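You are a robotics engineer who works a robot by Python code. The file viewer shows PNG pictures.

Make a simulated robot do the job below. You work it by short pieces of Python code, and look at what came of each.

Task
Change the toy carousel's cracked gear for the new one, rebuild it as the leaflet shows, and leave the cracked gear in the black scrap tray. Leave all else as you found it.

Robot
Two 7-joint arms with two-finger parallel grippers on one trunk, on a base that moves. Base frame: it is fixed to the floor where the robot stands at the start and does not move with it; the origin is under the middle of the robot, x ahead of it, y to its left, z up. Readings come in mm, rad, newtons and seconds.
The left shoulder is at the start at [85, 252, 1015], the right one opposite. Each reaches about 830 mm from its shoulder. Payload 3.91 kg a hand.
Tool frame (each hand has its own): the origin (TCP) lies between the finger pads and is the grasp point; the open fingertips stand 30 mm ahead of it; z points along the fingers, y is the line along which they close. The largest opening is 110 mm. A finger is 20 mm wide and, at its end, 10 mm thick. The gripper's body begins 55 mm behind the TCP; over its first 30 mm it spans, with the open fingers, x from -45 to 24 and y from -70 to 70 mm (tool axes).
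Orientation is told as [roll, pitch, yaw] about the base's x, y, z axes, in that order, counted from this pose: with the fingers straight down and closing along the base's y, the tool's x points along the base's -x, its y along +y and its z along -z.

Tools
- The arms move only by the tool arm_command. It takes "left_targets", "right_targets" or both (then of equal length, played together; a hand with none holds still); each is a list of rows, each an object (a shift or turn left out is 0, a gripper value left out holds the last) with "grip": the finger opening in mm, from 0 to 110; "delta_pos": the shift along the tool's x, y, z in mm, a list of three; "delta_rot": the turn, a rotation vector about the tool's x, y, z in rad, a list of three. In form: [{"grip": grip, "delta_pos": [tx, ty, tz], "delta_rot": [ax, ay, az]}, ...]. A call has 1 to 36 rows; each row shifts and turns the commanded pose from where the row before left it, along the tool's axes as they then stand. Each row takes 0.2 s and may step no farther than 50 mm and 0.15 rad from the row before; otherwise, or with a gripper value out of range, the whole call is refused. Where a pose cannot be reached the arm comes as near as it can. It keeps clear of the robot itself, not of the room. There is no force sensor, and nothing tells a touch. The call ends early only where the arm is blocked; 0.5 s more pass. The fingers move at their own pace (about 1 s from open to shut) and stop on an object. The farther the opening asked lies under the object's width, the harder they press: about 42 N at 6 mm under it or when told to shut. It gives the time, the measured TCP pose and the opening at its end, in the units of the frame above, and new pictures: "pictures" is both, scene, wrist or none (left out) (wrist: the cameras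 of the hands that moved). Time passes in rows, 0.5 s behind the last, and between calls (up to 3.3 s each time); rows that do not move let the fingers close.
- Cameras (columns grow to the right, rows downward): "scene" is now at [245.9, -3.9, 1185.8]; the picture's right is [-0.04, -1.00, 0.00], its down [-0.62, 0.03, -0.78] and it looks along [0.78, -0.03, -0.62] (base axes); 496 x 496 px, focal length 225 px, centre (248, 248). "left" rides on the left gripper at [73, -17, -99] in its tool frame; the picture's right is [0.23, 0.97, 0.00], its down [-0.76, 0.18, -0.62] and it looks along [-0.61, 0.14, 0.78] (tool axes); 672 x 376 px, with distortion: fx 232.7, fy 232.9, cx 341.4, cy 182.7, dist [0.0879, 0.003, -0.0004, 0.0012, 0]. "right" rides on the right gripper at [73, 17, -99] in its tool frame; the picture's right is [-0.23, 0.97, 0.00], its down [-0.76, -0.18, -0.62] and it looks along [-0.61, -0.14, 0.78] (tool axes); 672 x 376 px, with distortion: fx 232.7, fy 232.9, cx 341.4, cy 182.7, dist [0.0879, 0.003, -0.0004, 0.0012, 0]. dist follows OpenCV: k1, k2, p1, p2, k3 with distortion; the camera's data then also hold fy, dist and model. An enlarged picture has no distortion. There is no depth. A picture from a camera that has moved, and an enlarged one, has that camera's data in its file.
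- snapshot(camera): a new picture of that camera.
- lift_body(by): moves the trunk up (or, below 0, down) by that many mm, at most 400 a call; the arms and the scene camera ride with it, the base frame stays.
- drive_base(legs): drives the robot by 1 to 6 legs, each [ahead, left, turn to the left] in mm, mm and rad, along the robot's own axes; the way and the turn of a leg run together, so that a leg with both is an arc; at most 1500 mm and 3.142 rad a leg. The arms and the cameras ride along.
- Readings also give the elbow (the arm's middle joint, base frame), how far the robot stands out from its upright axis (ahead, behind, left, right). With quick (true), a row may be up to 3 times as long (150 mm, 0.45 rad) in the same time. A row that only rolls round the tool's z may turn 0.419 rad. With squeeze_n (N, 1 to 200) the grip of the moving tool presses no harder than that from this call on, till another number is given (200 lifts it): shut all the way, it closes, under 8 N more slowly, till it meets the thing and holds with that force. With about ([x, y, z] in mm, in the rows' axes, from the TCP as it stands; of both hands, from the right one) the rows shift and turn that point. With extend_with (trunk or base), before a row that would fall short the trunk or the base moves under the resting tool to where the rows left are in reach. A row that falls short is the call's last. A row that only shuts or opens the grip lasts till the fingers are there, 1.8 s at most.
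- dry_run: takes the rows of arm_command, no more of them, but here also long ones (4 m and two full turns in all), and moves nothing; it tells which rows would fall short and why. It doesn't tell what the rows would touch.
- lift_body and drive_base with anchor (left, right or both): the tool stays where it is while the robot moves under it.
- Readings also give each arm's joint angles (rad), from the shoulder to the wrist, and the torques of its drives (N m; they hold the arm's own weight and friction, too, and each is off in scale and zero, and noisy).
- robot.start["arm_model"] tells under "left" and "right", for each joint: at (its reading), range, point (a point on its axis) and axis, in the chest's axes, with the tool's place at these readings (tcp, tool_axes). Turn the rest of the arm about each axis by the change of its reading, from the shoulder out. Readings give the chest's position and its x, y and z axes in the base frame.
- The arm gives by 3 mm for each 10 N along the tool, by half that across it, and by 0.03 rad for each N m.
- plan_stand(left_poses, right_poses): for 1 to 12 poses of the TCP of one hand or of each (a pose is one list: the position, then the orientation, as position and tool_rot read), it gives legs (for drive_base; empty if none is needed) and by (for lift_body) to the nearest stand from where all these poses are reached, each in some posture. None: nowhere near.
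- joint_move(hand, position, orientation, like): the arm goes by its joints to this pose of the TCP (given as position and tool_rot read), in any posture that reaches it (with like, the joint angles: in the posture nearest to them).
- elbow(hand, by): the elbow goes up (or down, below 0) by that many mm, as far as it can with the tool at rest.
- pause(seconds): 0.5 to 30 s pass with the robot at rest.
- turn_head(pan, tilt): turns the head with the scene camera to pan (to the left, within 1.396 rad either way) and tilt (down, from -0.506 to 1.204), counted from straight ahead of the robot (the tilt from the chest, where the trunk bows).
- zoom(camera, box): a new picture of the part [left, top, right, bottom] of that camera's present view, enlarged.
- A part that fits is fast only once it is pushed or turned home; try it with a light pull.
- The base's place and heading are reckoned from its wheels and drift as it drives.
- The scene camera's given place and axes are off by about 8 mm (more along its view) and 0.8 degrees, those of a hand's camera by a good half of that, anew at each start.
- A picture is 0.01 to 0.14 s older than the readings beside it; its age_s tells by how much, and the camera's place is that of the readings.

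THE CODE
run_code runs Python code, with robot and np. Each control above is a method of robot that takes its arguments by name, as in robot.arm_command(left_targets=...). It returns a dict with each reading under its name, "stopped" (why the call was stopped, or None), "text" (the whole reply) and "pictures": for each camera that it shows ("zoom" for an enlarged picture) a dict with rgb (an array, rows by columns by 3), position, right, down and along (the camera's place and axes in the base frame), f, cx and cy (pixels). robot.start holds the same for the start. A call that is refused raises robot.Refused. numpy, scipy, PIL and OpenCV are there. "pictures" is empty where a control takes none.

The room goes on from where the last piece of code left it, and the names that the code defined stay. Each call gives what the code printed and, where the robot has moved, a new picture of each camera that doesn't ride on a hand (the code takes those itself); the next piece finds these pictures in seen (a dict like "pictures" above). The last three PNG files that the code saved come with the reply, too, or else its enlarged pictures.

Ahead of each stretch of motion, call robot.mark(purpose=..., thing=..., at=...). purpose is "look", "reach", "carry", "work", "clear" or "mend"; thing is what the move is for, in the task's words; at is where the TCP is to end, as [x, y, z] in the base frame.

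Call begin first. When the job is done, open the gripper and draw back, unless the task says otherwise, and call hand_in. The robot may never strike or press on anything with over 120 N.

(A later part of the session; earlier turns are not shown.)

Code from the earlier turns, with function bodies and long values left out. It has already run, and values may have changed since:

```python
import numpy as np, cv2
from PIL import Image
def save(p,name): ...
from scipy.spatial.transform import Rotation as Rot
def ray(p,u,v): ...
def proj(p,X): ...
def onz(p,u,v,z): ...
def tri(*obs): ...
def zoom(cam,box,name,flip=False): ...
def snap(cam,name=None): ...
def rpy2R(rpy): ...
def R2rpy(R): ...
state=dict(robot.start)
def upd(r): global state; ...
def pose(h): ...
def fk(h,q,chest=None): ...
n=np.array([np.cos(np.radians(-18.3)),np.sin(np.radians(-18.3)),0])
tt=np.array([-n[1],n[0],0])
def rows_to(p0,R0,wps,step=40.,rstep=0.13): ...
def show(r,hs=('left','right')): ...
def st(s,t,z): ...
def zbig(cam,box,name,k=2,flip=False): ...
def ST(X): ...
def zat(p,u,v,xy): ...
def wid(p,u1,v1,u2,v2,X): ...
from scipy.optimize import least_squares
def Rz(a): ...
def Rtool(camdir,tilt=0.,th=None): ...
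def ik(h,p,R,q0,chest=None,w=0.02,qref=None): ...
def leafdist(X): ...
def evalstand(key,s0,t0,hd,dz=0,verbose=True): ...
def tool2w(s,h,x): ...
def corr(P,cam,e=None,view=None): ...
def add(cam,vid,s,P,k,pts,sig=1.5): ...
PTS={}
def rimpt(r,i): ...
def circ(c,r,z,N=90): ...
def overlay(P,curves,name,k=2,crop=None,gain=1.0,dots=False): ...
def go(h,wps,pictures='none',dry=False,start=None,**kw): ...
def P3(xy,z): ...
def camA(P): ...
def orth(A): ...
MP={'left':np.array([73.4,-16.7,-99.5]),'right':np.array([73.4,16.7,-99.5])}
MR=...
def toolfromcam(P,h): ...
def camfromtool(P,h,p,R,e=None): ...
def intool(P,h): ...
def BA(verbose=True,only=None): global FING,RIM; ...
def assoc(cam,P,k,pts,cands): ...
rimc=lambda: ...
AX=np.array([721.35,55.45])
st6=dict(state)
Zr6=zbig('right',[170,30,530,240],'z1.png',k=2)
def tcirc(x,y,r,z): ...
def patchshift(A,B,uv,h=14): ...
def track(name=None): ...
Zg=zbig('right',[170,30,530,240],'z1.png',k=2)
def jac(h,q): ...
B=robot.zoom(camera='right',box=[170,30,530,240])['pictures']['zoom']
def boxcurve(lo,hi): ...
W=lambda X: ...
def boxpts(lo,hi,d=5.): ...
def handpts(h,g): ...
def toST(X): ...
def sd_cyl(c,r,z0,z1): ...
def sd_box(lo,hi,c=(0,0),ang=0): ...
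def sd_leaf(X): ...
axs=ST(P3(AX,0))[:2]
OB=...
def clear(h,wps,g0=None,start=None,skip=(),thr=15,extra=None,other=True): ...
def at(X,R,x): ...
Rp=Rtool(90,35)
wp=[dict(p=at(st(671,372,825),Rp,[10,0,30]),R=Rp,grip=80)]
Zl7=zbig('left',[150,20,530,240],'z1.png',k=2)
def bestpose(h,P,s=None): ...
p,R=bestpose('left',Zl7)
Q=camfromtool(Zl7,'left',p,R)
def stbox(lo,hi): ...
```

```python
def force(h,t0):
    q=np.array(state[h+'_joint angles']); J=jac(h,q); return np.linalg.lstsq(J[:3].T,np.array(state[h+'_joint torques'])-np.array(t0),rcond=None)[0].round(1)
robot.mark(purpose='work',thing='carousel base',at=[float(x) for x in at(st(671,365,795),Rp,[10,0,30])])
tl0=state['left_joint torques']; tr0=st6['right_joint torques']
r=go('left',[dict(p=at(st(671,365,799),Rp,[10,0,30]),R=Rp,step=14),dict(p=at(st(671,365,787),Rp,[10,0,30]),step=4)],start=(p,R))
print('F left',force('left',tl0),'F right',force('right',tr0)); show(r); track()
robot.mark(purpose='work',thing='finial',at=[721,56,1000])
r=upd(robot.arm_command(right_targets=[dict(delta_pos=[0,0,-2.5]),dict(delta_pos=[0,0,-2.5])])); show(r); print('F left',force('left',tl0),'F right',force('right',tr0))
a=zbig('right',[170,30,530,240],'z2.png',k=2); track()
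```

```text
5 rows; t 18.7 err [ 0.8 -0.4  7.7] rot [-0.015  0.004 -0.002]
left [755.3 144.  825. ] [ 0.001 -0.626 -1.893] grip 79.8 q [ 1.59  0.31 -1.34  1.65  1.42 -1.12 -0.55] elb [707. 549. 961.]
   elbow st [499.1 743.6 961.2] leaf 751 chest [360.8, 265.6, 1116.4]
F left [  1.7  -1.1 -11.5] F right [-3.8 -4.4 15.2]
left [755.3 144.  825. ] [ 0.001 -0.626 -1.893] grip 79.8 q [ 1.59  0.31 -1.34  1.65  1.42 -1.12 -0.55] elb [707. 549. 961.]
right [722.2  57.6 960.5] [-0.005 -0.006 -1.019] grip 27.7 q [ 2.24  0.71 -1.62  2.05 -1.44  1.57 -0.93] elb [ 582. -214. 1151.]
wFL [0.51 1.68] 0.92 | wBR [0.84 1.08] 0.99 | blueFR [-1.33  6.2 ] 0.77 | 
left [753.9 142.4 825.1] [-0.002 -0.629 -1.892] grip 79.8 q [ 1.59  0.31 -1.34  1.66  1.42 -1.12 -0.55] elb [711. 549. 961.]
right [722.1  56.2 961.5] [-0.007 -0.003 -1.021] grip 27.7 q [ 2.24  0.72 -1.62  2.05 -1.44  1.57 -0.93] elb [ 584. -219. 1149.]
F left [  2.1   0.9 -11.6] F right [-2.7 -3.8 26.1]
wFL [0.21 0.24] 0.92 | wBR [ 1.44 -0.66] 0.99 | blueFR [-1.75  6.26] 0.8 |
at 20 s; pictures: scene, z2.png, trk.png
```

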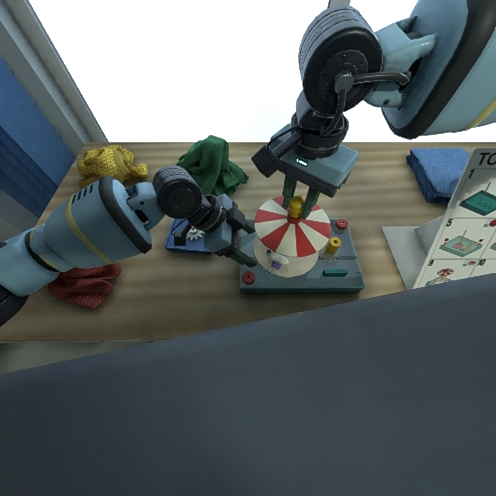

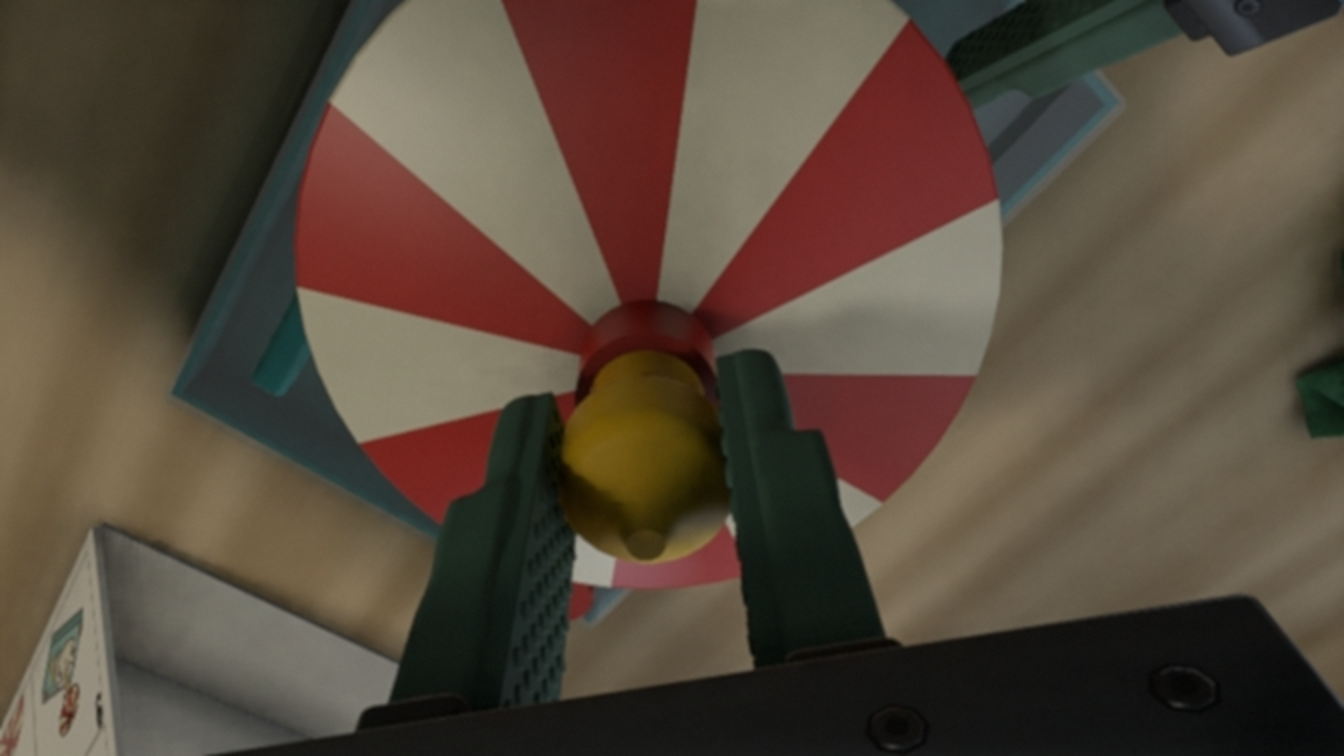

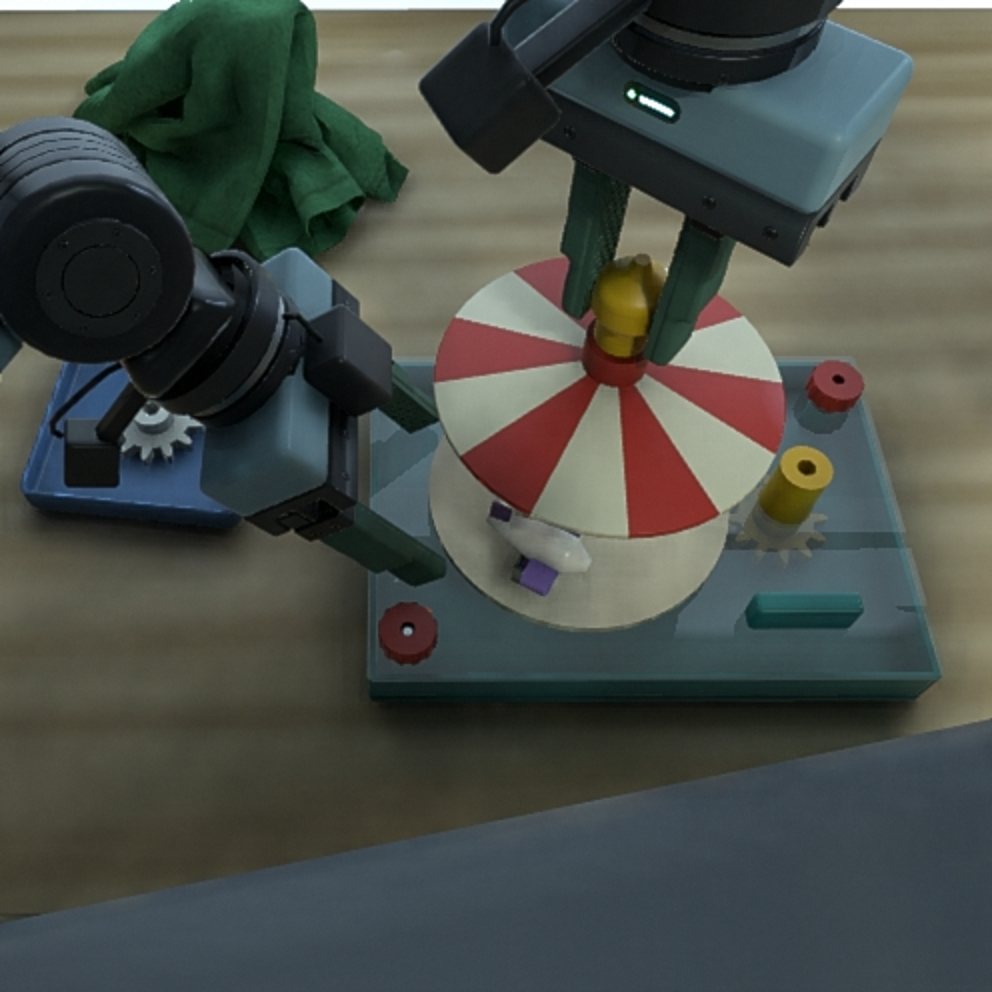

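```python
robot.mark(purpose='work',thing='finial',at=[721,56,963])
r=upd(robot.arm_command(right_targets=[dict(delta_pos=[0,0,4.5]),dict(delta_pos=[0,0,4.5]),dict(delta_rot=[0,0,-0.08]),dict(delta_rot=[0,0,-0.08]),dict(delta_rot=[0,0,-0.08])])); show(r); print('F left',force('left',tl0),'F right',force('right',tr0),r['right_joint torques'])
a=zbig('right',[170,30,530,240],'z2.png',k=2); track()
```

```text
left [754.  142.6 825. ] [ 0.001 -0.629 -1.891] grip 79.8 q [ 1.59  0.31 -1.34  1.65  1.42 -1.12 -0.55] elb [711. 549. 961.]
right [722.2  56.1 961.4] [-0.007 -0.004 -0.788] grip 27.7 q [ 2.22  0.72 -1.6   2.05 -1.45  1.59 -1.16] elb [ 581. -218. 1145.]
F left [  0.6   2.1 -10.3] F right [-2.7  3.2  5.4] [15.65, -0.63, 8.21, 0.71, 0.31, -0.22, 0.05]
wFL [0.91 0.53] 0.91 | wBR [ 1.55 -0.07] 0.99 | blueFR [-1.2   6.29] 0.8 |
at 21 s; pictures: scene, z2.png, trk.png
```

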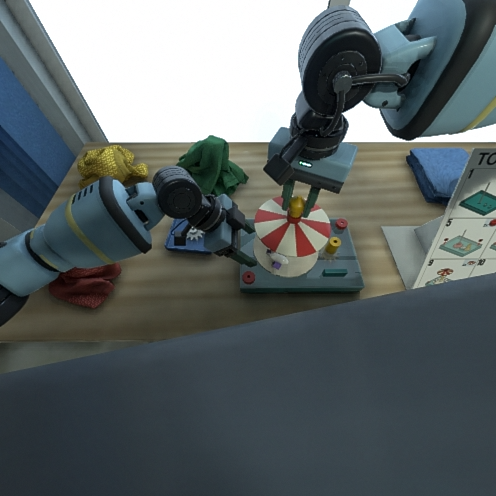

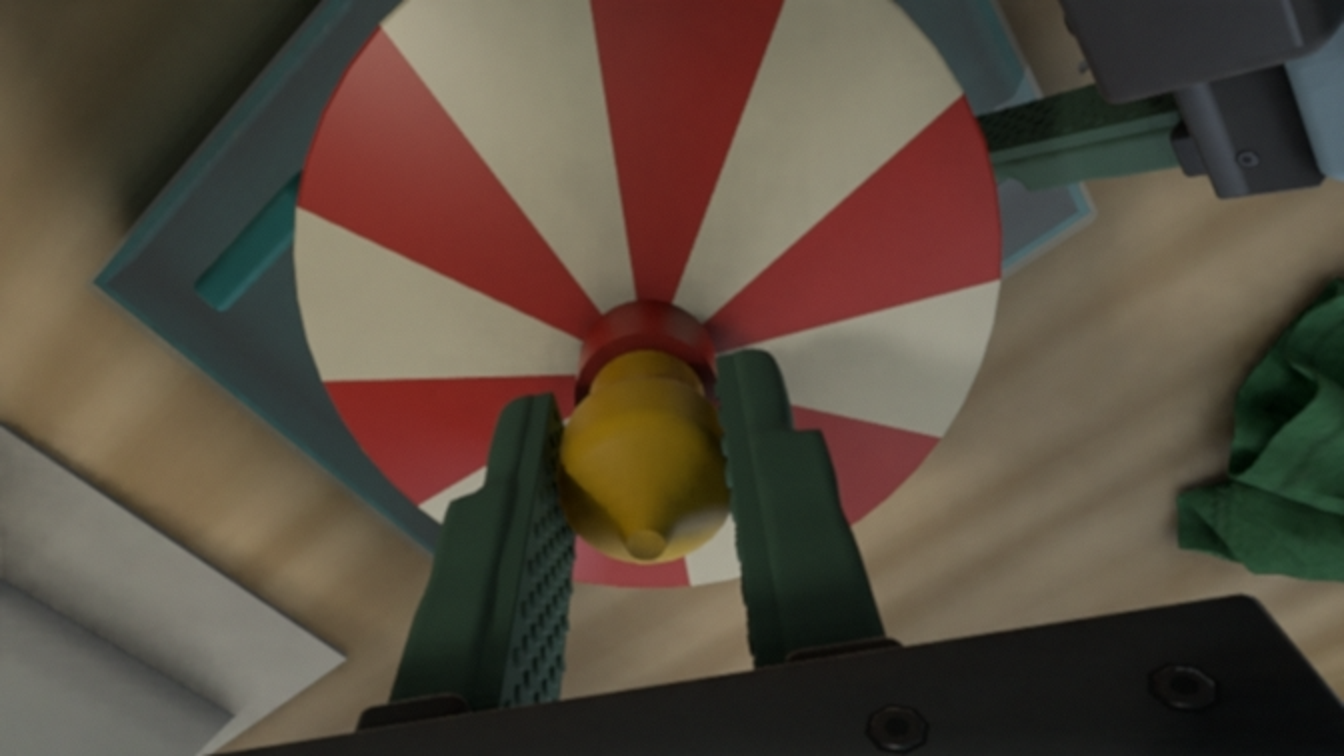

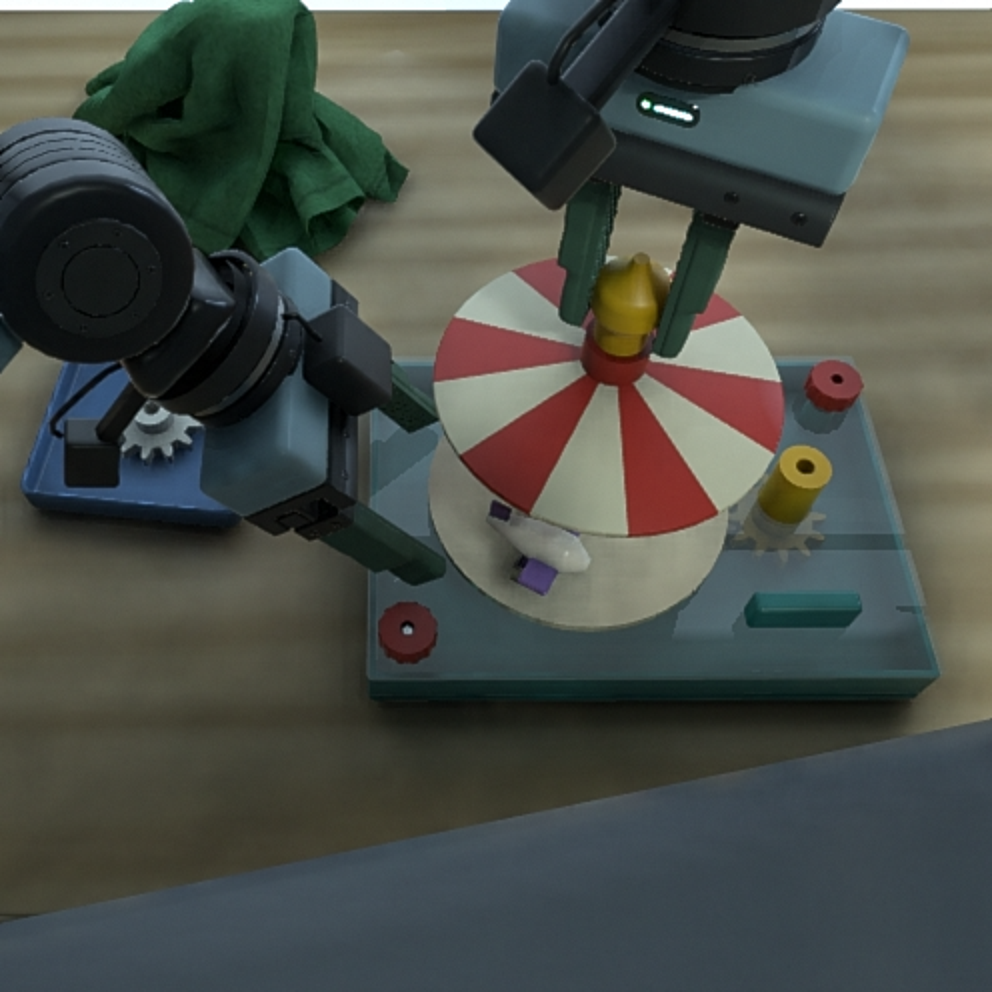

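```python
def rimfit(Z,k,pts,h='right'):
    """pose of the canopy rim circle centre in the tool frame from clicked rim points"""
    Q=intool(Z,h)
    def f(x): return [np.hypot(*(onz(Q,u/k,v/k,x[2])[:2]-x[:2]))-74.4 for u,v in pts]
    s=least_squares(f,[0,0,68]); return s.x.round(2),np.abs(s.fun).max().round(2)
def edgefit(Q,c,r,z,arc=None,srch=5,N=120,normal=None,free=('x','y','z'),it=3,sign=0,verbose=True):
    """fit a horizontal circle (in Q's frame) to the strongest colour edge nearby"""
    im=cv2.GaussianBlur(Q['rgb'].astype(np.float32),(0,0),0.7); x=np.array([c[0],c[1],z,r],float); idx=[dict(x=0,y=1,z=2,r=3)[k] for k in free]
    a=np.radians(np.concatenate([np.linspace(a0,a1,max(3,int(N*(a1-a0)/360))) for a0,a1 in (arc or [(0,357)])]))
    mk=lambda x,dr=0:np.stack([x[0]+(x[3]+dr)*np.cos(a),x[1]+(x[3]+dr)*np.sin(a),np.full(len(a),x[2])],1)
    for k in range(it):
        uv=proj(Q,mk(x)); tg=proj(Q,np.stack([x[0]+x[3]*np.cos(a+1e-3),x[1]+x[3]*np.sin(a+1e-3),np.full(len(a),x[2])],1))-uv
        nn=np.stack([tg[:,1],-tg[:,0]],1); nn/=np.linalg.norm(nn,axis=1)[:,None]; nn*=np.sign(np.sum(nn*(proj(Q,mk(x,0.1))-uv),1))[:,None]
        sr=srch if k==0 else min(srch,2.5); s=np.arange(-sr,sr+.01,0.25); G=uv[:,None,:]+s[None,:,None]*nn[:,None,:]-0.5
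        ok=(G[:,:,0].min(1)>1)&(G[:,:,1].min(1)>1)&(G[:,:,0].max(1)<im.shape[1]-2)&(G[:,:,1].max(1)<im.shape[0]-2)
        V=cv2.remap(im,G[:,:,0].astype(np.float32),G[:,:,1].astype(np.float32),cv2.INTER_CUBIC)
        D=V[:,4:]-V[:,:-4]; g=np.linalg.norm(D,axis=2) if sign==0 else np.maximum(sign*D.sum(2),0)
        j=g.argmax(1); w=g.max(1); ok&=(j>0)&(j<g.shape[1]-1)&(w>0.3*np.median(w[ok]))
        off=np.array([np.sum(s[2:-2]*np.maximum(gi-0.75*gi.max(),0))/max(1e-9,np.sum(np.maximum(gi-0.75*gi.max(),0))) for gi in g]); E=uv+off[:,None]*nn
        def f(y): xx=x.copy(); xx[idx]=y; return np.sum((proj(Q,mk(xx))-E)*nn,1)[ok]
        so=least_squares(f,x[idx],loss='cauchy',f_scale=0.4); x[idx]=so.x
    if verbose: print('circle',x.round(2),'n',int(ok.sum()),'med',np.median(np.abs(so.fun)).round(2))
    return x
for Z_ in(Zr6,Zg,a): edgefit(intool(Z_,'right'),(0,0),74.4,68,arc=[(40,110),(250,320),(165,195)])
r=upd(robot.arm_command(right_targets=[dict(delta_rot=[0,0,-0.28])]*6)); show(r); print('F right',force('right',tr0),r['right_joint torques']); print([l for l in r['text'].split('\n') if 'allow' in l])
a=zbig('right',[170,30,530,240],'z2.png',k=2); track()
edgefit(intool(a,'right'),(0,0),74.4,68,arc=[(40,110),(250,320),(165,195)],srch=7)
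```

```text
circle [ 0.07  0.23 68.05 74.4 ] n 53 med 0.16
circle [-0.24  0.33 68.11 74.4 ] n 50 med 0.14
circle [-0.16  0.51 68.28 74.4 ] n 50 med 0.15
left [754.  142.7 825. ] [ 0.001 -0.629 -1.891] grip 79.8 q [ 1.6   0.32 -1.35  1.65  1.43 -1.11 -0.55] elb [711. 548. 964.]
right [721.8  54.4 962. ] [-0.006  0.008  0.9  ] grip 27.7 q [ 2.17  0.72 -1.54  2.05 -1.47  1.63 -2.85] elb [ 584. -218. 1133.]
F right [-0.5  6.5  3.2] [15.07, -1.95, 8.12, 0.25, 0.58, -0.82, 0.21]
["right joints allow a turn about the tool's z of: [5.934, -0.175]"]
wFL [0.84 0.77] 0.91 | wBR [1.81 0.03] 0.98 | blueFR [-1.13  6.29] 0.8 | 
circle [-0.86  0.55 68.4  74.4 ] n 49 med 0.17
at 22 s; pictures: scene, z2.png, trk.png
```

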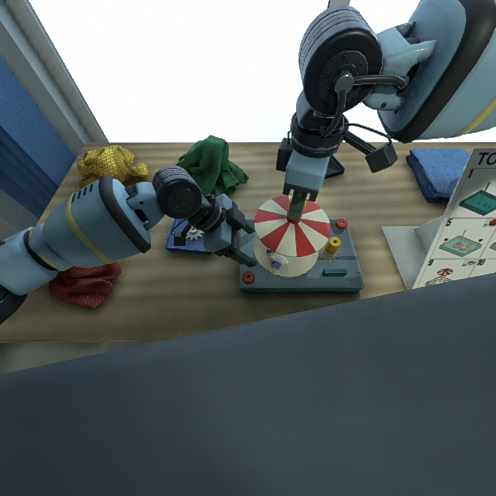

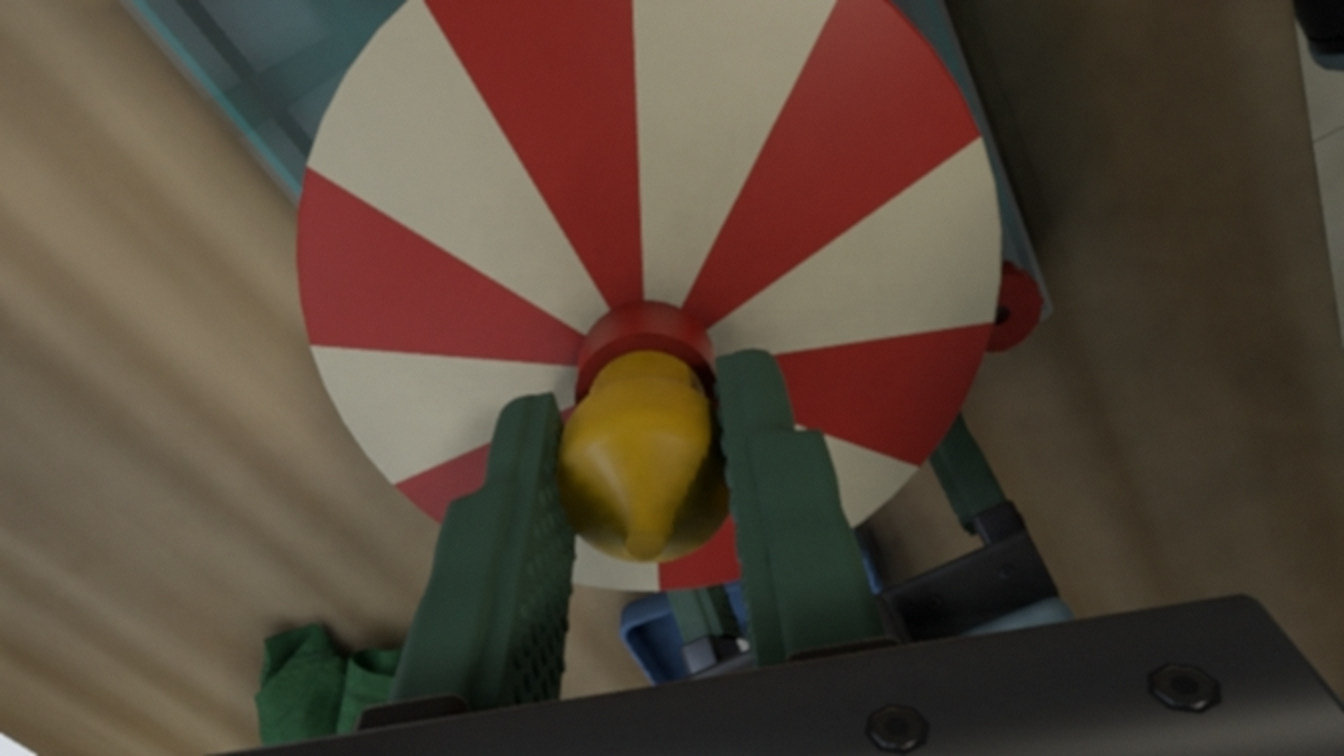

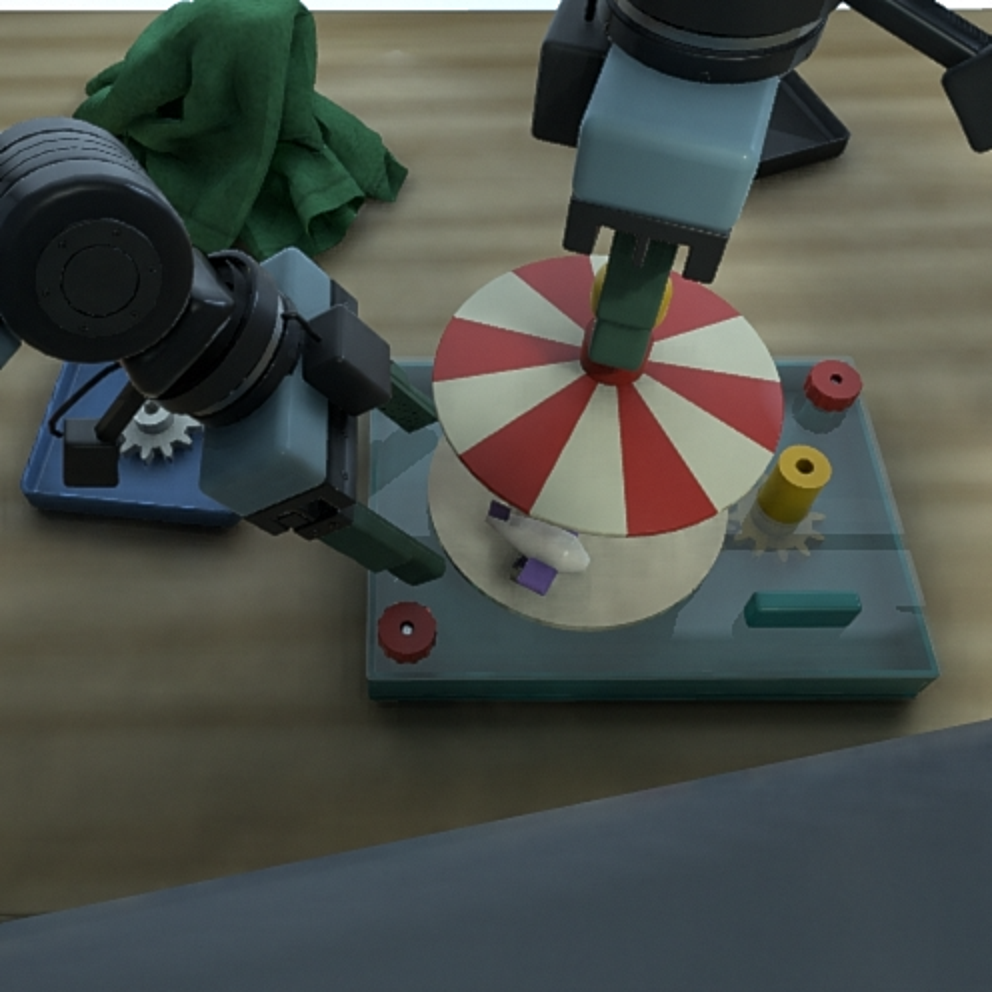

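```python
def edgepts(Q,X,srch=3,sign=0):
    """X: Nx3 curve samples (consecutive); returns edge points, normals, ok"""
    im=cv2.GaussianBlur(Q['rgb'].astype(np.float32),(0,0),0.7)
    uv=proj(Q,X); tg=np.gradient(uv,axis=0); nn=np.stack([tg[:,1],-tg[:,0]],1); nn/=np.linalg.norm(nn,axis=1)[:,None]
    s=np.arange(-srch,srch+.01,0.25); G=uv[:,None,:]+s[None,:,None]*nn[:,None,:]-0.5
    ok=(G[:,:,0].min(1)>1)&(G[:,:,1].min(1)>1)&(G[:,:,0].max(1)<im.shape[1]-2)&(G[:,:,1].max(1)<im.shape[0]-2)
    V=cv2.remap(im,G[:,:,0].astype(np.float32),G[:,:,1].astype(np.float32),cv2.INTER_CUBIC)
    D=V[:,4:]-V[:,:-4]; g=np.linalg.norm(D,axis=2) if sign==0 else np.maximum(sign*D.sum(2),0)
    j=g.argmax(1); w=g.max(1); ok&=(j>0)&(j<g.shape[1]-1)&(w>4)
    gg=np.maximum(g-0.75*w[:,None],0); off=(gg*s[2:-2]).sum(1)/np.maximum(gg.sum(1),1e-9)
    return uv+off[:,None]*nn,nn,ok
def modelfit(Q,curves,x0,srch=(4,2.5,2),prior=None,verbose=True):
    x=np.array(x0,float)
    for sr in srch:
        E=[edgepts(Q,c,sr) for c in curves(x)]
        def f(y):
            r=np.concatenate([np.sum((proj(Q,c)-e)*nn,1)[ok] for c,(e,nn,ok) in zip(curves(y),E)])
            return r if prior is None else np.r_[r,0.3*(y-np.array(x0))/np.array(prior)]
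        so=least_squares(f,x,loss='cauchy',f_scale=0.35,x_scale='jac'); x=so.x
    if verbose:
        sd=np.sqrt(np.diag(np.linalg.pinv(so.jac.T@so.jac)))*0.25
        print('fit',x.round(3),'+-',sd.round(3),'n',len(so.fun),'med',np.median(np.abs(so.fun)).round(2))
    return x
def arc(r,z,a0,a1,N=30): a_=np.radians(np.linspace(a0,a1,N)); return np.stack([r*np.cos(a_),r*np.sin(a_),np.full(N,z,float)],1)
def line(A,B,N=20): return np.linspace(np.array(A,float),np.array(B,float),N)
def canopy_curves(x):
    A=Rot.from_rotvec([x[3],x[4],0]).as_matrix(); T=lambda X:X@A.T+x[:3]
    cs=[arc(74.4,0,40,110,50),arc(74.4,0,250,320,50),arc(74.4,0,168,195,20)]
    for i in range(12):
        an=x[5]+i*np.pi/6
        if np.cos(an)>-0.35: u_=np.array([np.cos(an),np.sin(an)]); cs.append(line([*(u_*30),-44.4*x[6]],[*(u_*70),-4.4*x[6]],15))
    return [T(c) for c in cs]
for Z_,uv in((Zr6,(998,198)),(Zg,(998,199)),(B,(998,199)),(a,(981,138))):
    Q=intool(Z_,'right'); X=onz(Q,uv[0]/2,uv[1]/2,68); modelfit(Q,canopy_curves,[0,0.3,68.2,0,0,np.arctan2(X[1],X[0]),0.27])
Zx=zbig('scene',[275,180,325,230],'z1.png')
```

```text
fit [-0.088  0.271 67.985  0.001  0.007  1.408  0.236] +- [0.03  0.02  0.035 0.001 0.001 0.    0.003] n 204 med 0.17
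fit [-0.32   0.35  68.102  0.001  0.005  1.408  0.237] +- [0.03  0.02  0.036 0.001 0.001 0.    0.003] n 203 med 0.18
fit [-0.292  0.424 68.121 -0.001  0.006  1.407  0.236] +- [0.03  0.019 0.036 0.001 0.001 0.    0.003] n 205 med 0.16
Traceback (most recent call last):
  File "code39", line 35, in <module>
    Q=intool(Z_,'right'); X=onz(Q,uv[0]/2,uv[1]/2,68); modelfit(Q,canopy_curves,[0,0.3,68.2,0,0,np.arctan2(X[1],X[0]),0.27])
                                                       ~~~~~~~~^^^^^^^^^^^^^^^^^^^^^^^^^^^^^^^^^^^^^^^^^^^^^^^^^^^^^^^^^^^^^
  File "code39", line 20, in modelfit
    so=least_squares(f,x,loss='cauchy',f_scale=0.35,x_scale='jac'); x=so.x
ValueError: could not broadcast input array from shape (207,) into shape (221,)
at 22 s; pictures: none, as the robot has not moved
```

```python
def mk_canopy(ph0,lim=-0.35):
    ids=[i for i in range(12) if np.cos(ph0+i*np.pi/6)>lim]
    def cc(x):
        A=Rot.from_rotvec([x[3],x[4],0]).as_matrix(); T=lambda X:X@A.T+x[:3]
        cs=[arc(74.4,0,40,110,50),arc(74.4,0,250,320,50),arc(74.4,0,168,195,20)]
        for i in ids:
            an=x[5]+i*np.pi/6; u_=np.array([np.cos(an),np.sin(an)]); cs.append(line([*(u_*30),-44.4*x[6]],[*(u_*70),-4.4*x[6]],15))
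        return [T(c) for c in cs]
    return cc
for Z_,uv in((Zg,(998,199)),(a,(981,138))):
    Q=intool(Z_,'right'); X=onz(Q,uv[0]/2,uv[1]/2,68); ph=np.arctan2(X[1],X[0]); modelfit(Q,mk_canopy(ph),[0,0.3,68.2,0,0,ph,0.237])
Image.fromarray(np.hstack([Zg['rgb'][130:300,260:390],a['rgb'][130:300,260:390]])).resize((1560,1020),Image.BICUBIC).save('z2.png')
Zx=zbig('scene',[275,180,325,230],'z1.png')
```

```text
fit [-0.324  0.35  68.101  0.001  0.005  1.408  0.236] +- [0.03  0.02  0.036 0.001 0.001 0.    0.003] n 203 med 0.17
fit [-0.585  0.398 68.435 -0.005 -0.01   1.231  0.255] +- [0.031 0.022 0.041 0.001 0.001 0.    0.004] n 222 med 0.23
at 22 s; pictures: z2.png, z1.png
```

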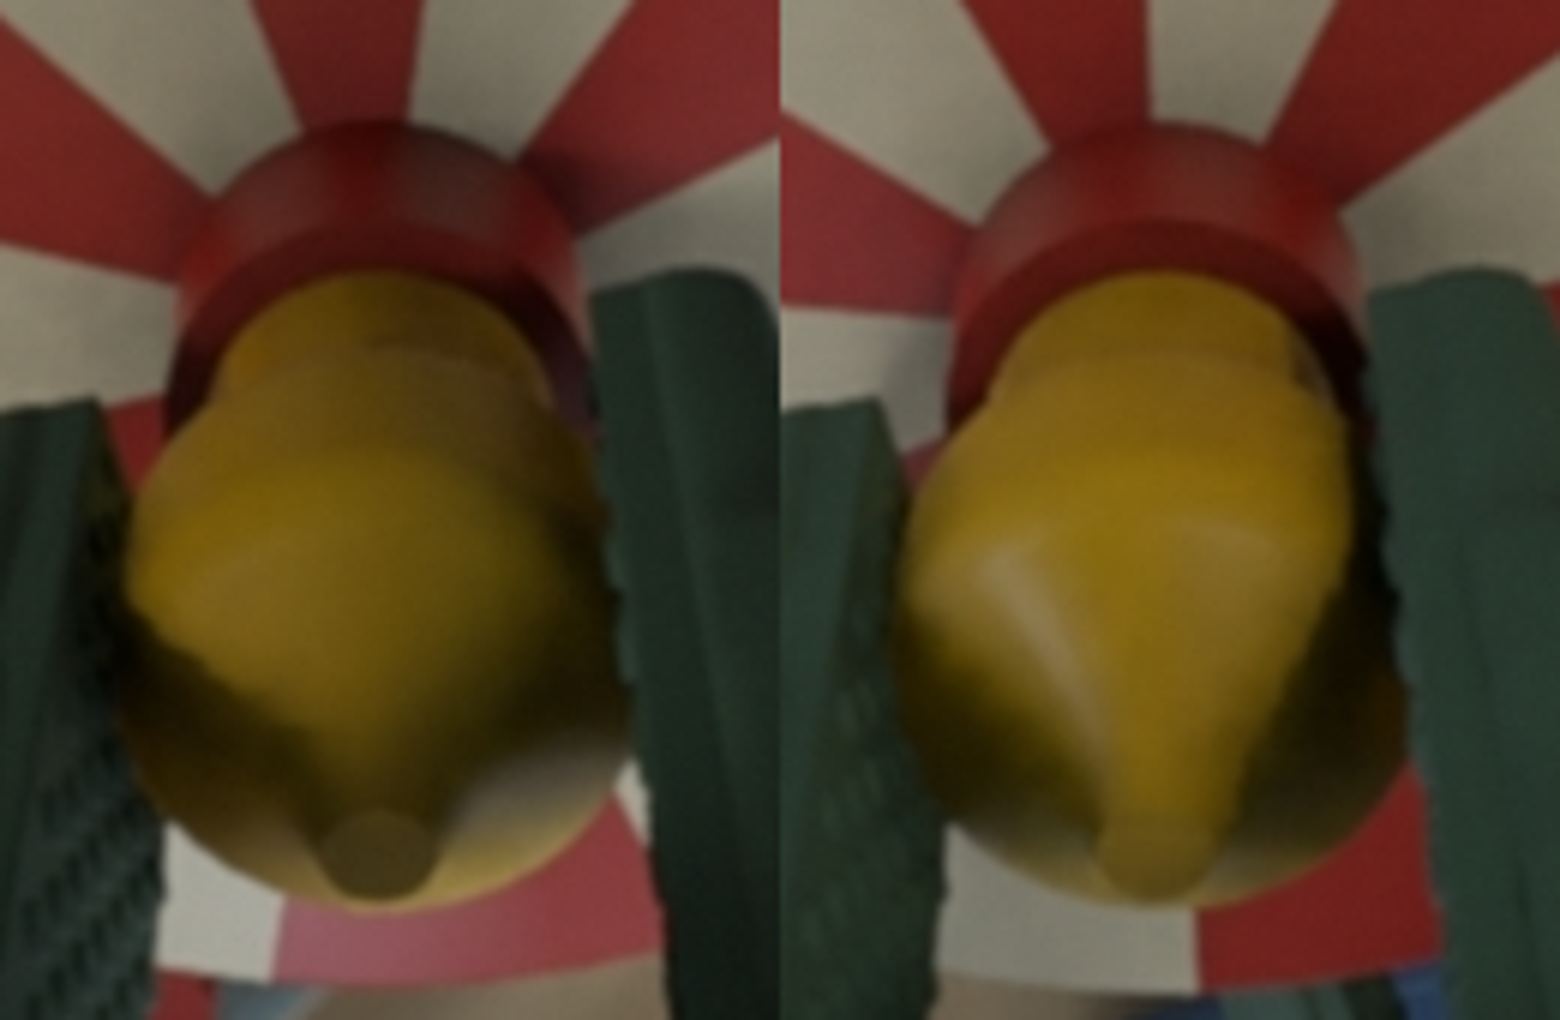

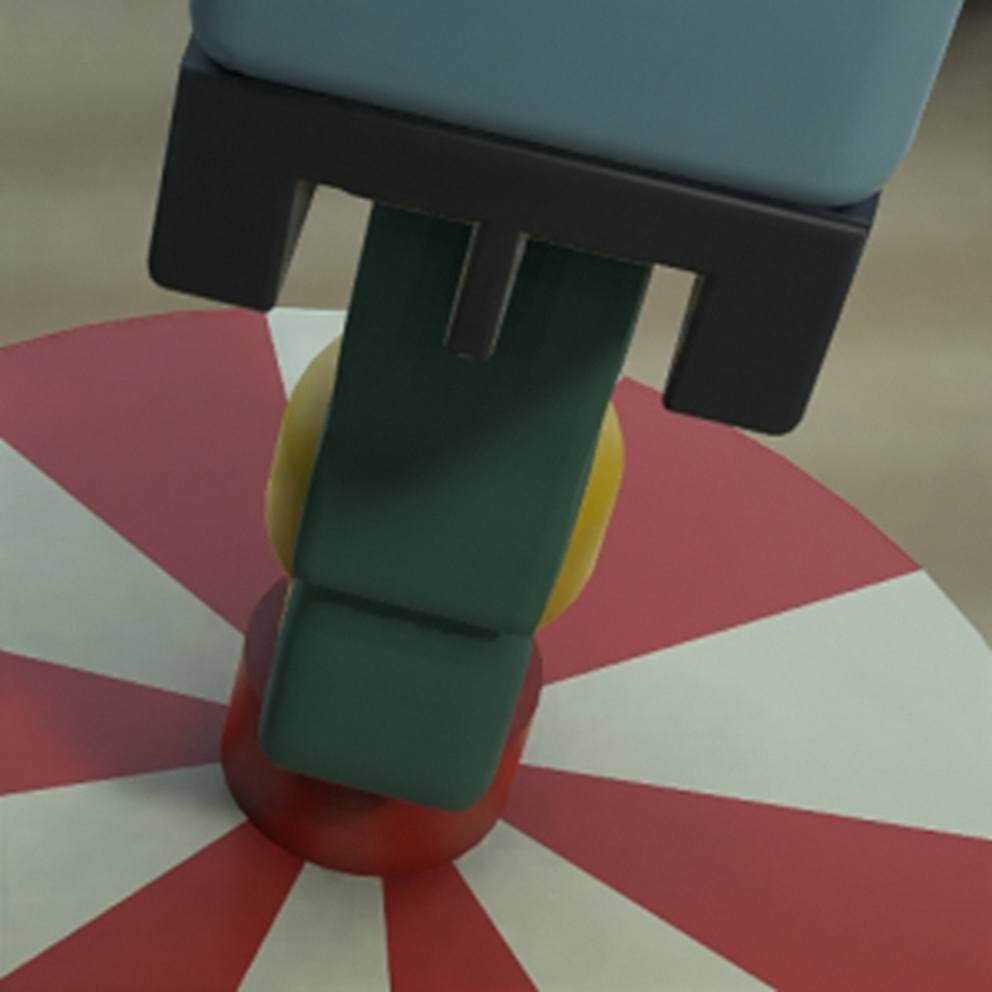

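```python
pl,Rl=pose('left'); dn=Rl.T@np.array([0,0,-1.])
Lr=[dict(delta_pos=[float(x) for x in dn*3]),dict(delta_pos=[float(x) for x in dn*3])]+[dict(delta_pos=[0,0,0])]*3
Rr=[dict(delta_pos=[0,0,-2.8])]*5
r=upd(robot.arm_command(left_targets=Lr,right_targets=Rr)); show(r); print('F left',force('left',tl0),'F right',force('right',tr0),r['right_joint torques'])
a=zbig('right',[170,30,530,240],'z2.png',k=2); track()
```

```text
left [753.9 142.6 822.9] [-0.001 -0.64  -1.898] grip 79.8 q [ 1.59  0.32 -1.34  1.65  1.44 -1.1  -0.56] elb [711. 547. 962.]
right [722.5  56.5 964.5] [0.    0.01  0.904] grip 27.7 q [ 2.18  0.71 -1.54  2.05 -1.46  1.63 -2.84] elb [ 583. -215. 1135.]
F left [  5.9  -1.4 -23. ] F right [-6.7 -3.8 30.9] [24.62, 2.22, 14.9, 0.22, 0.75, 0.82, 0.22]
wFL [0.68 0.72] 0.95 | wBR [ 2.85 -4.08] 0.99 | blueFR [-1.2   6.48] 0.78 |
at 24 s; pictures: scene, z2.png, trk.png
```

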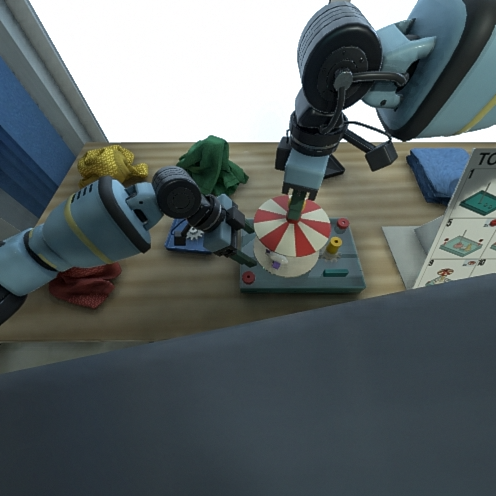

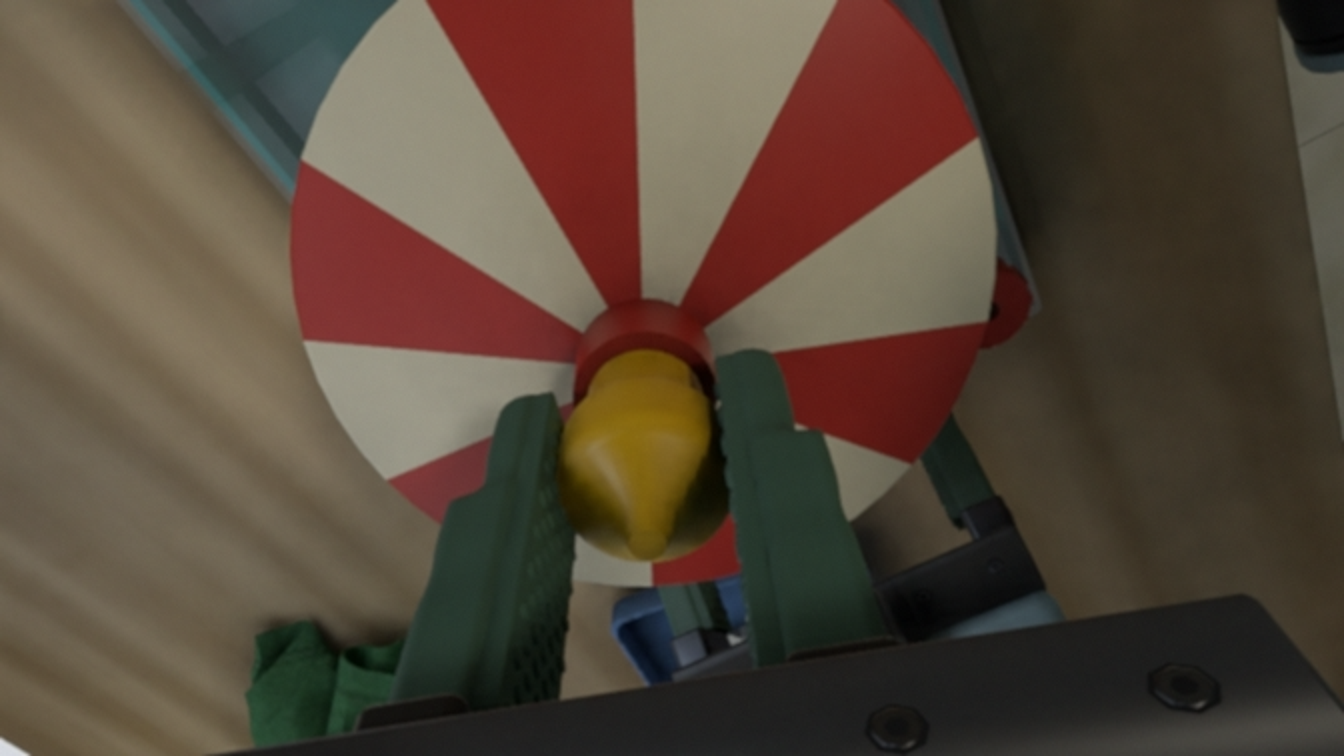

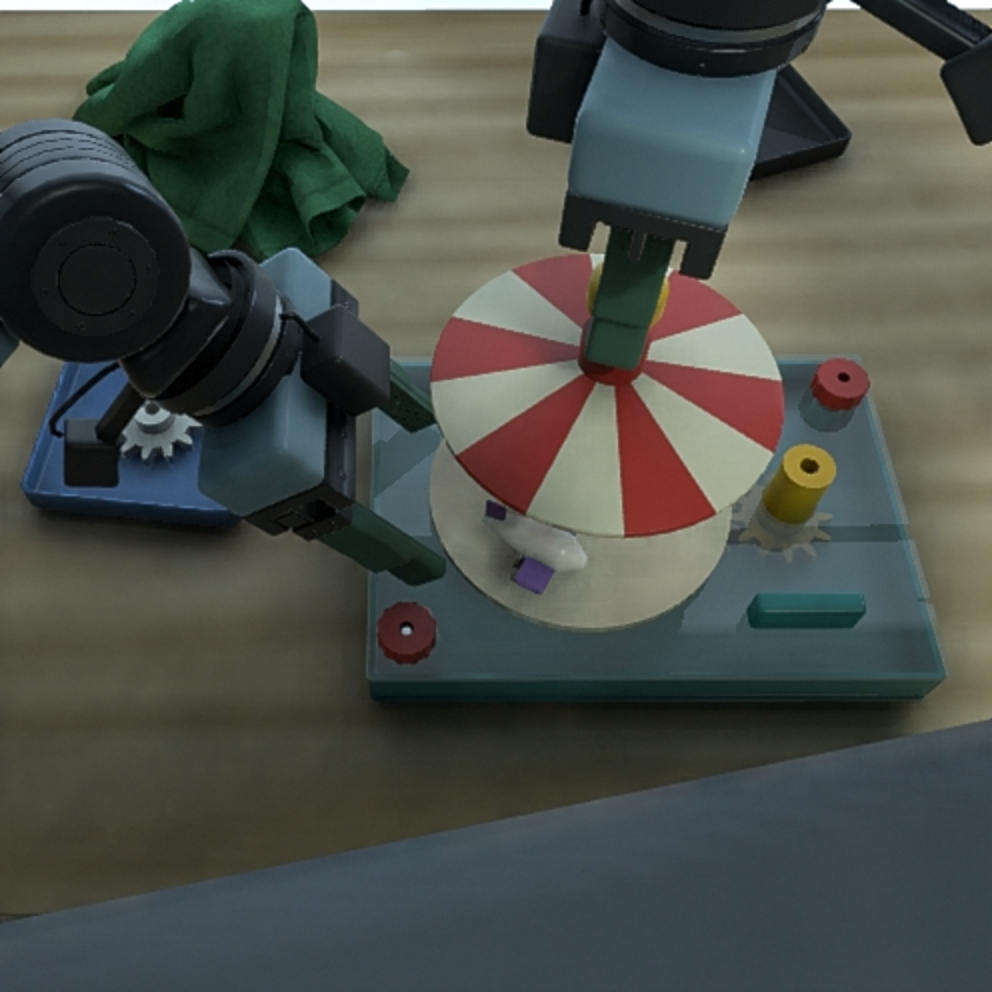

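```python
Lr=[dict(delta_pos=[0,0,0])]*2+[dict(delta_pos=[float(x) for x in -dn*2])]*2
Rr=[dict(delta_pos=[0,0,4])]*4
r=upd(robot.arm_command(left_targets=Lr,right_targets=Rr)); show(r); print('F left',force('left',tl0),'F right',force('right',tr0)); track()
a0=robot.zoom(camera='right',box=[170,30,530,240])['pictures']['zoom']
Q=intool(a0,'right'); modelfit(Q,mk_canopy(1.231),[-.5,0.3,68.4,0,0,1.231,0.24])
rows=[dict(grip=42)]+[dict(delta_rot=[0,0,0.405])]*14
print(robot.dry_run(right_targets=rows)['text'])
r=upd(robot.arm_command(right_targets=rows)); show(r); print([l for l in r['text'].split('\n') if 'allow' in l])
a1=zbig('right',[170,30,530,240],'z2.png',k=2)
ph=1.231-5.67+2*np.pi; Q=intool(a1,'right'); x=edgefit(Q,(0,0),74.4,68,arc=[(40,110),(250,320),(165,195)],srch=7); modelfit(Q,mk_canopy(ph),[x[0],x[1],x[2],0,0,ph,0.24],srch=(6,3,2))
```

```text
left [753.6 141.7 823.5] [ 0.002 -0.634 -1.899] grip 79.8 q [ 1.59  0.31 -1.35  1.65  1.44 -1.11 -0.56] elb [710. 546. 963.]
right [720.4  54.6 962.7] [0.001 0.007 0.903] grip 27.7 q [ 2.17  0.72 -1.54  2.05 -1.46  1.63 -2.85] elb [ 583. -220. 1134.]
F left [  1.3   1.3 -14.2] F right [-1.4  8.  -2.3]
wFL [0.66 1.18] 0.91 | wBR [-0.95 -0.98] 0.99 | blueFR [-1.16  7.02] 0.81 | 
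fit [-0.592 -0.102 68.687  0.003 -0.01   1.244  0.256] +- [0.032 0.021 0.041 0.001 0.001 0.    0.004] n 222 med 0.21
every row is in reach
left [753.6 142.1 823.5] [-0.002 -0.636 -1.89 ] grip 79.8 q [ 1.59  0.31 -1.35  1.65  1.44 -1.1  -0.56] elb [708. 548. 963.]
right [721.2  57.  962. ] [0.005 0.    1.51 ] grip 41.3 q [ 2.39  0.7  -1.8   2.05 -1.37  1.44  2.8 ] elb [ 577. -215. 1184.]
["right joints allow a turn about the tool's z of: [0.175, -5.76]"]
circle [ 2.46 -0.23 68.3  74.4 ] n 52 med 0.13
fit [ 2.522 -0.201 68.336  0.001 -0.001  1.851  0.254] +- [0.033 0.022 0.039 0.001 0.001 0.    0.005] n 217 med 0.2
at 29 s; pictures: scene, trk.png, z2.png
```

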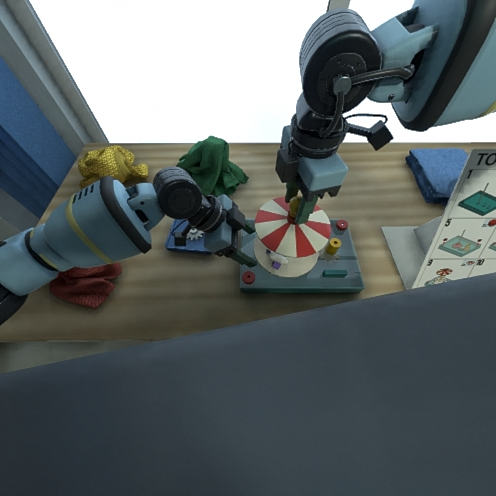

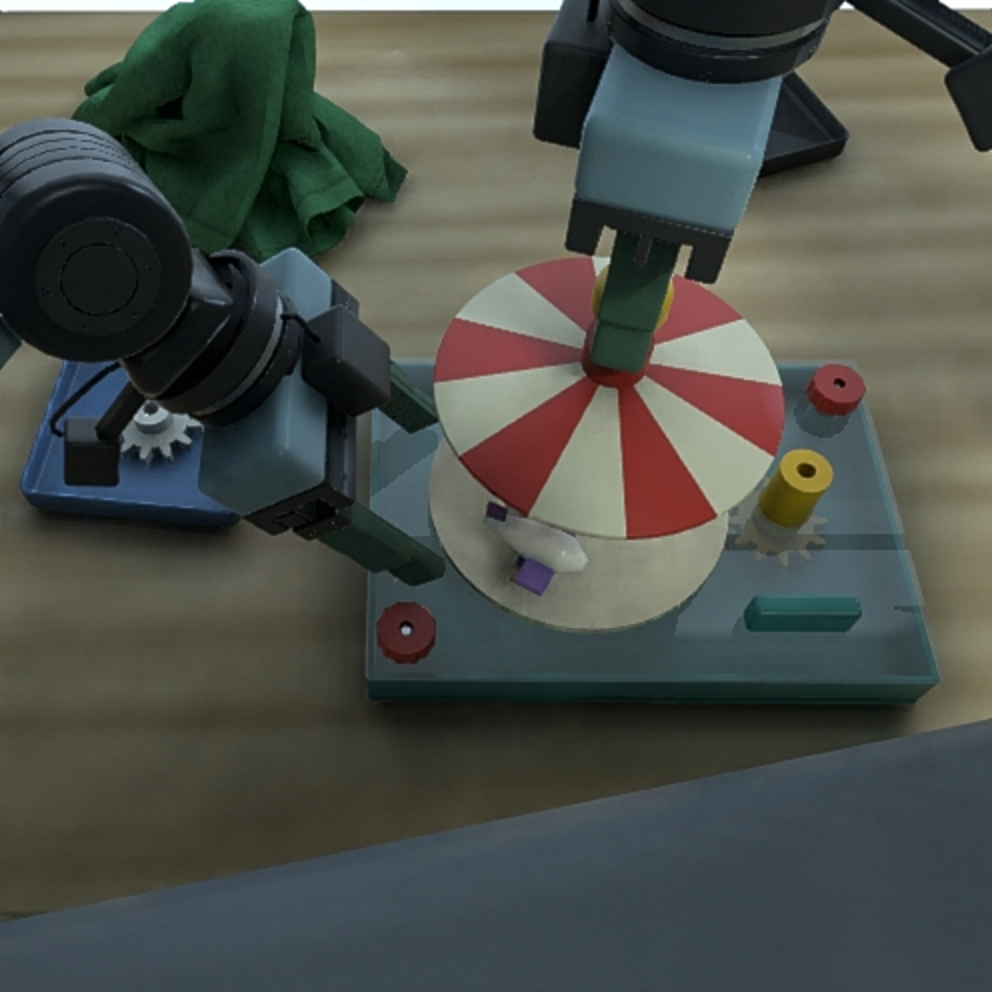

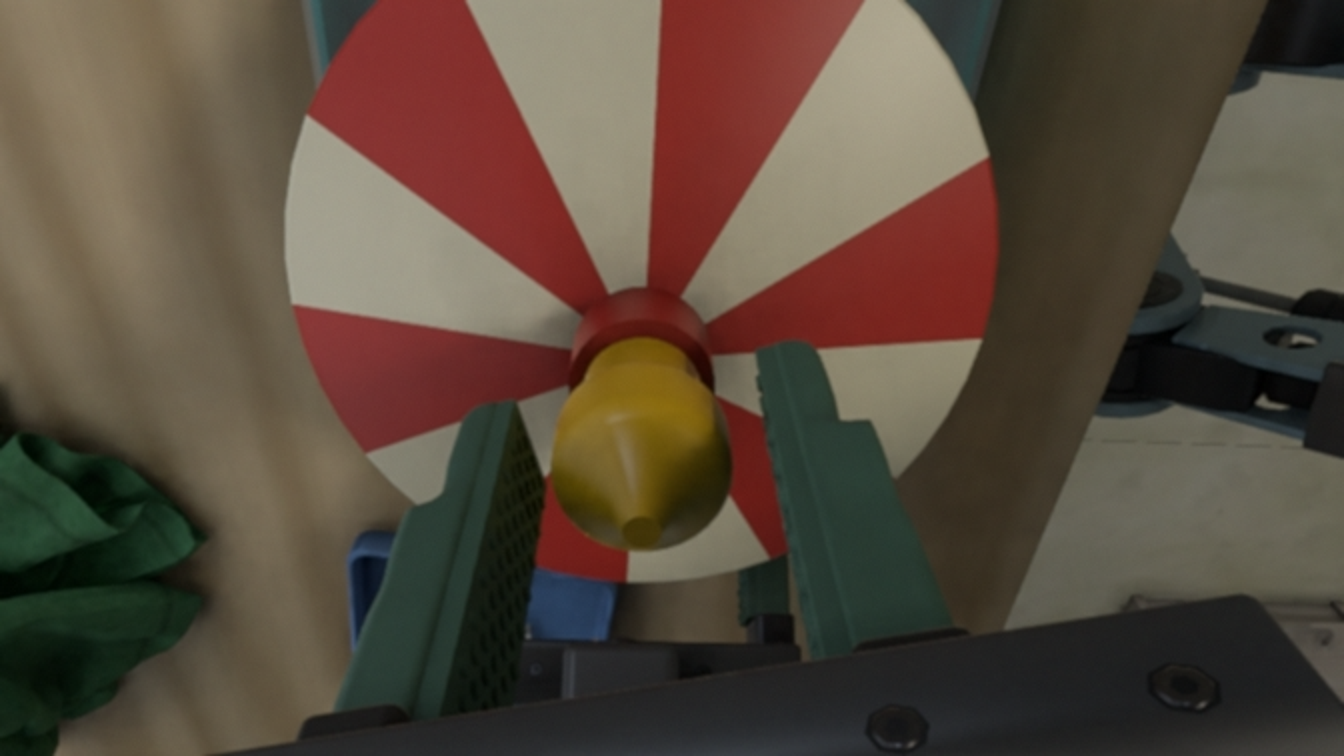

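```python
r=upd(robot.arm_command(right_targets=[dict(delta_pos=[2.6,-0.5,0]),dict(grip=0)])); show(r,('right',))
a2=robot.zoom(camera='right',box=[170,30,530,240])['pictures']['zoom']
x2=modelfit(intool(a2,'right'),mk_canopy(1.851),[0,0.2,68.3,0,0,1.851,0.25],srch=(6,3,2))
rows=[dict(delta_rot=[0,0,-0.405],delta_pos=[0,0,-0.22])]*14
r=upd(robot.arm_command(right_targets=rows)); show(r); print('F right',force('right',tr0),r['right_joint torques'])
a3=zbig('right',[170,30,530,240],'z2.png',k=2); track()
Q=intool(a3,'right'); x=edgefit(Q,(0,0),74.4,69,arc=[(40,110),(250,320),(165,195)],srch=7); modelfit(Q,mk_canopy(1.24),[x[0],x[1],x[2],0,0,1.24,0.25],srch=(6,3,2))
```

```text
right [721.7  54.1 961.2] [0.007 0.001 1.515] grip 27.8 q [ 2.39  0.71 -1.8   2.05 -1.37  1.44  2.79] elb [ 574. -217. 1184.]
fit [-0.243 -0.168 68.359  0.003 -0.     1.855  0.245] +- [0.031 0.02  0.039 0.001 0.001 0.    0.004] n 224 med 0.21
left [752.9 142.8 823.6] [-0.001 -0.633 -1.889] grip 79.8 q [ 1.59  0.32 -1.35  1.65  1.44 -1.1  -0.56] elb [708. 547. 961.]
right [720.4  53.9 962.2] [0.004 0.    0.907] grip 27.6 q [ 2.15  0.73 -1.53  2.05 -1.47  1.63 -2.86] elb [ 580. -219. 1132.]
F right [-0.1 -1.4  6.1] [16.94, 0.81, 7.46, -0.53, -0.49, 0.45, 0.36]
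wFL [0.65 0.43] 0.91 | wBR [-1.84 -0.04] 0.98 | blueFR [-1.67  6.12] 0.79 | 
circle [-0.51 -0.18 69.14 74.4 ] n 50 med 0.17
fit [-0.41  -0.103 69.253  0.004 -0.005  1.246  0.254] +- [0.032 0.021 0.04  0.001 0.001 0.    0.004] n 222 med 0.22
at 33 s; pictures: scene, z2.png, trk.png
```

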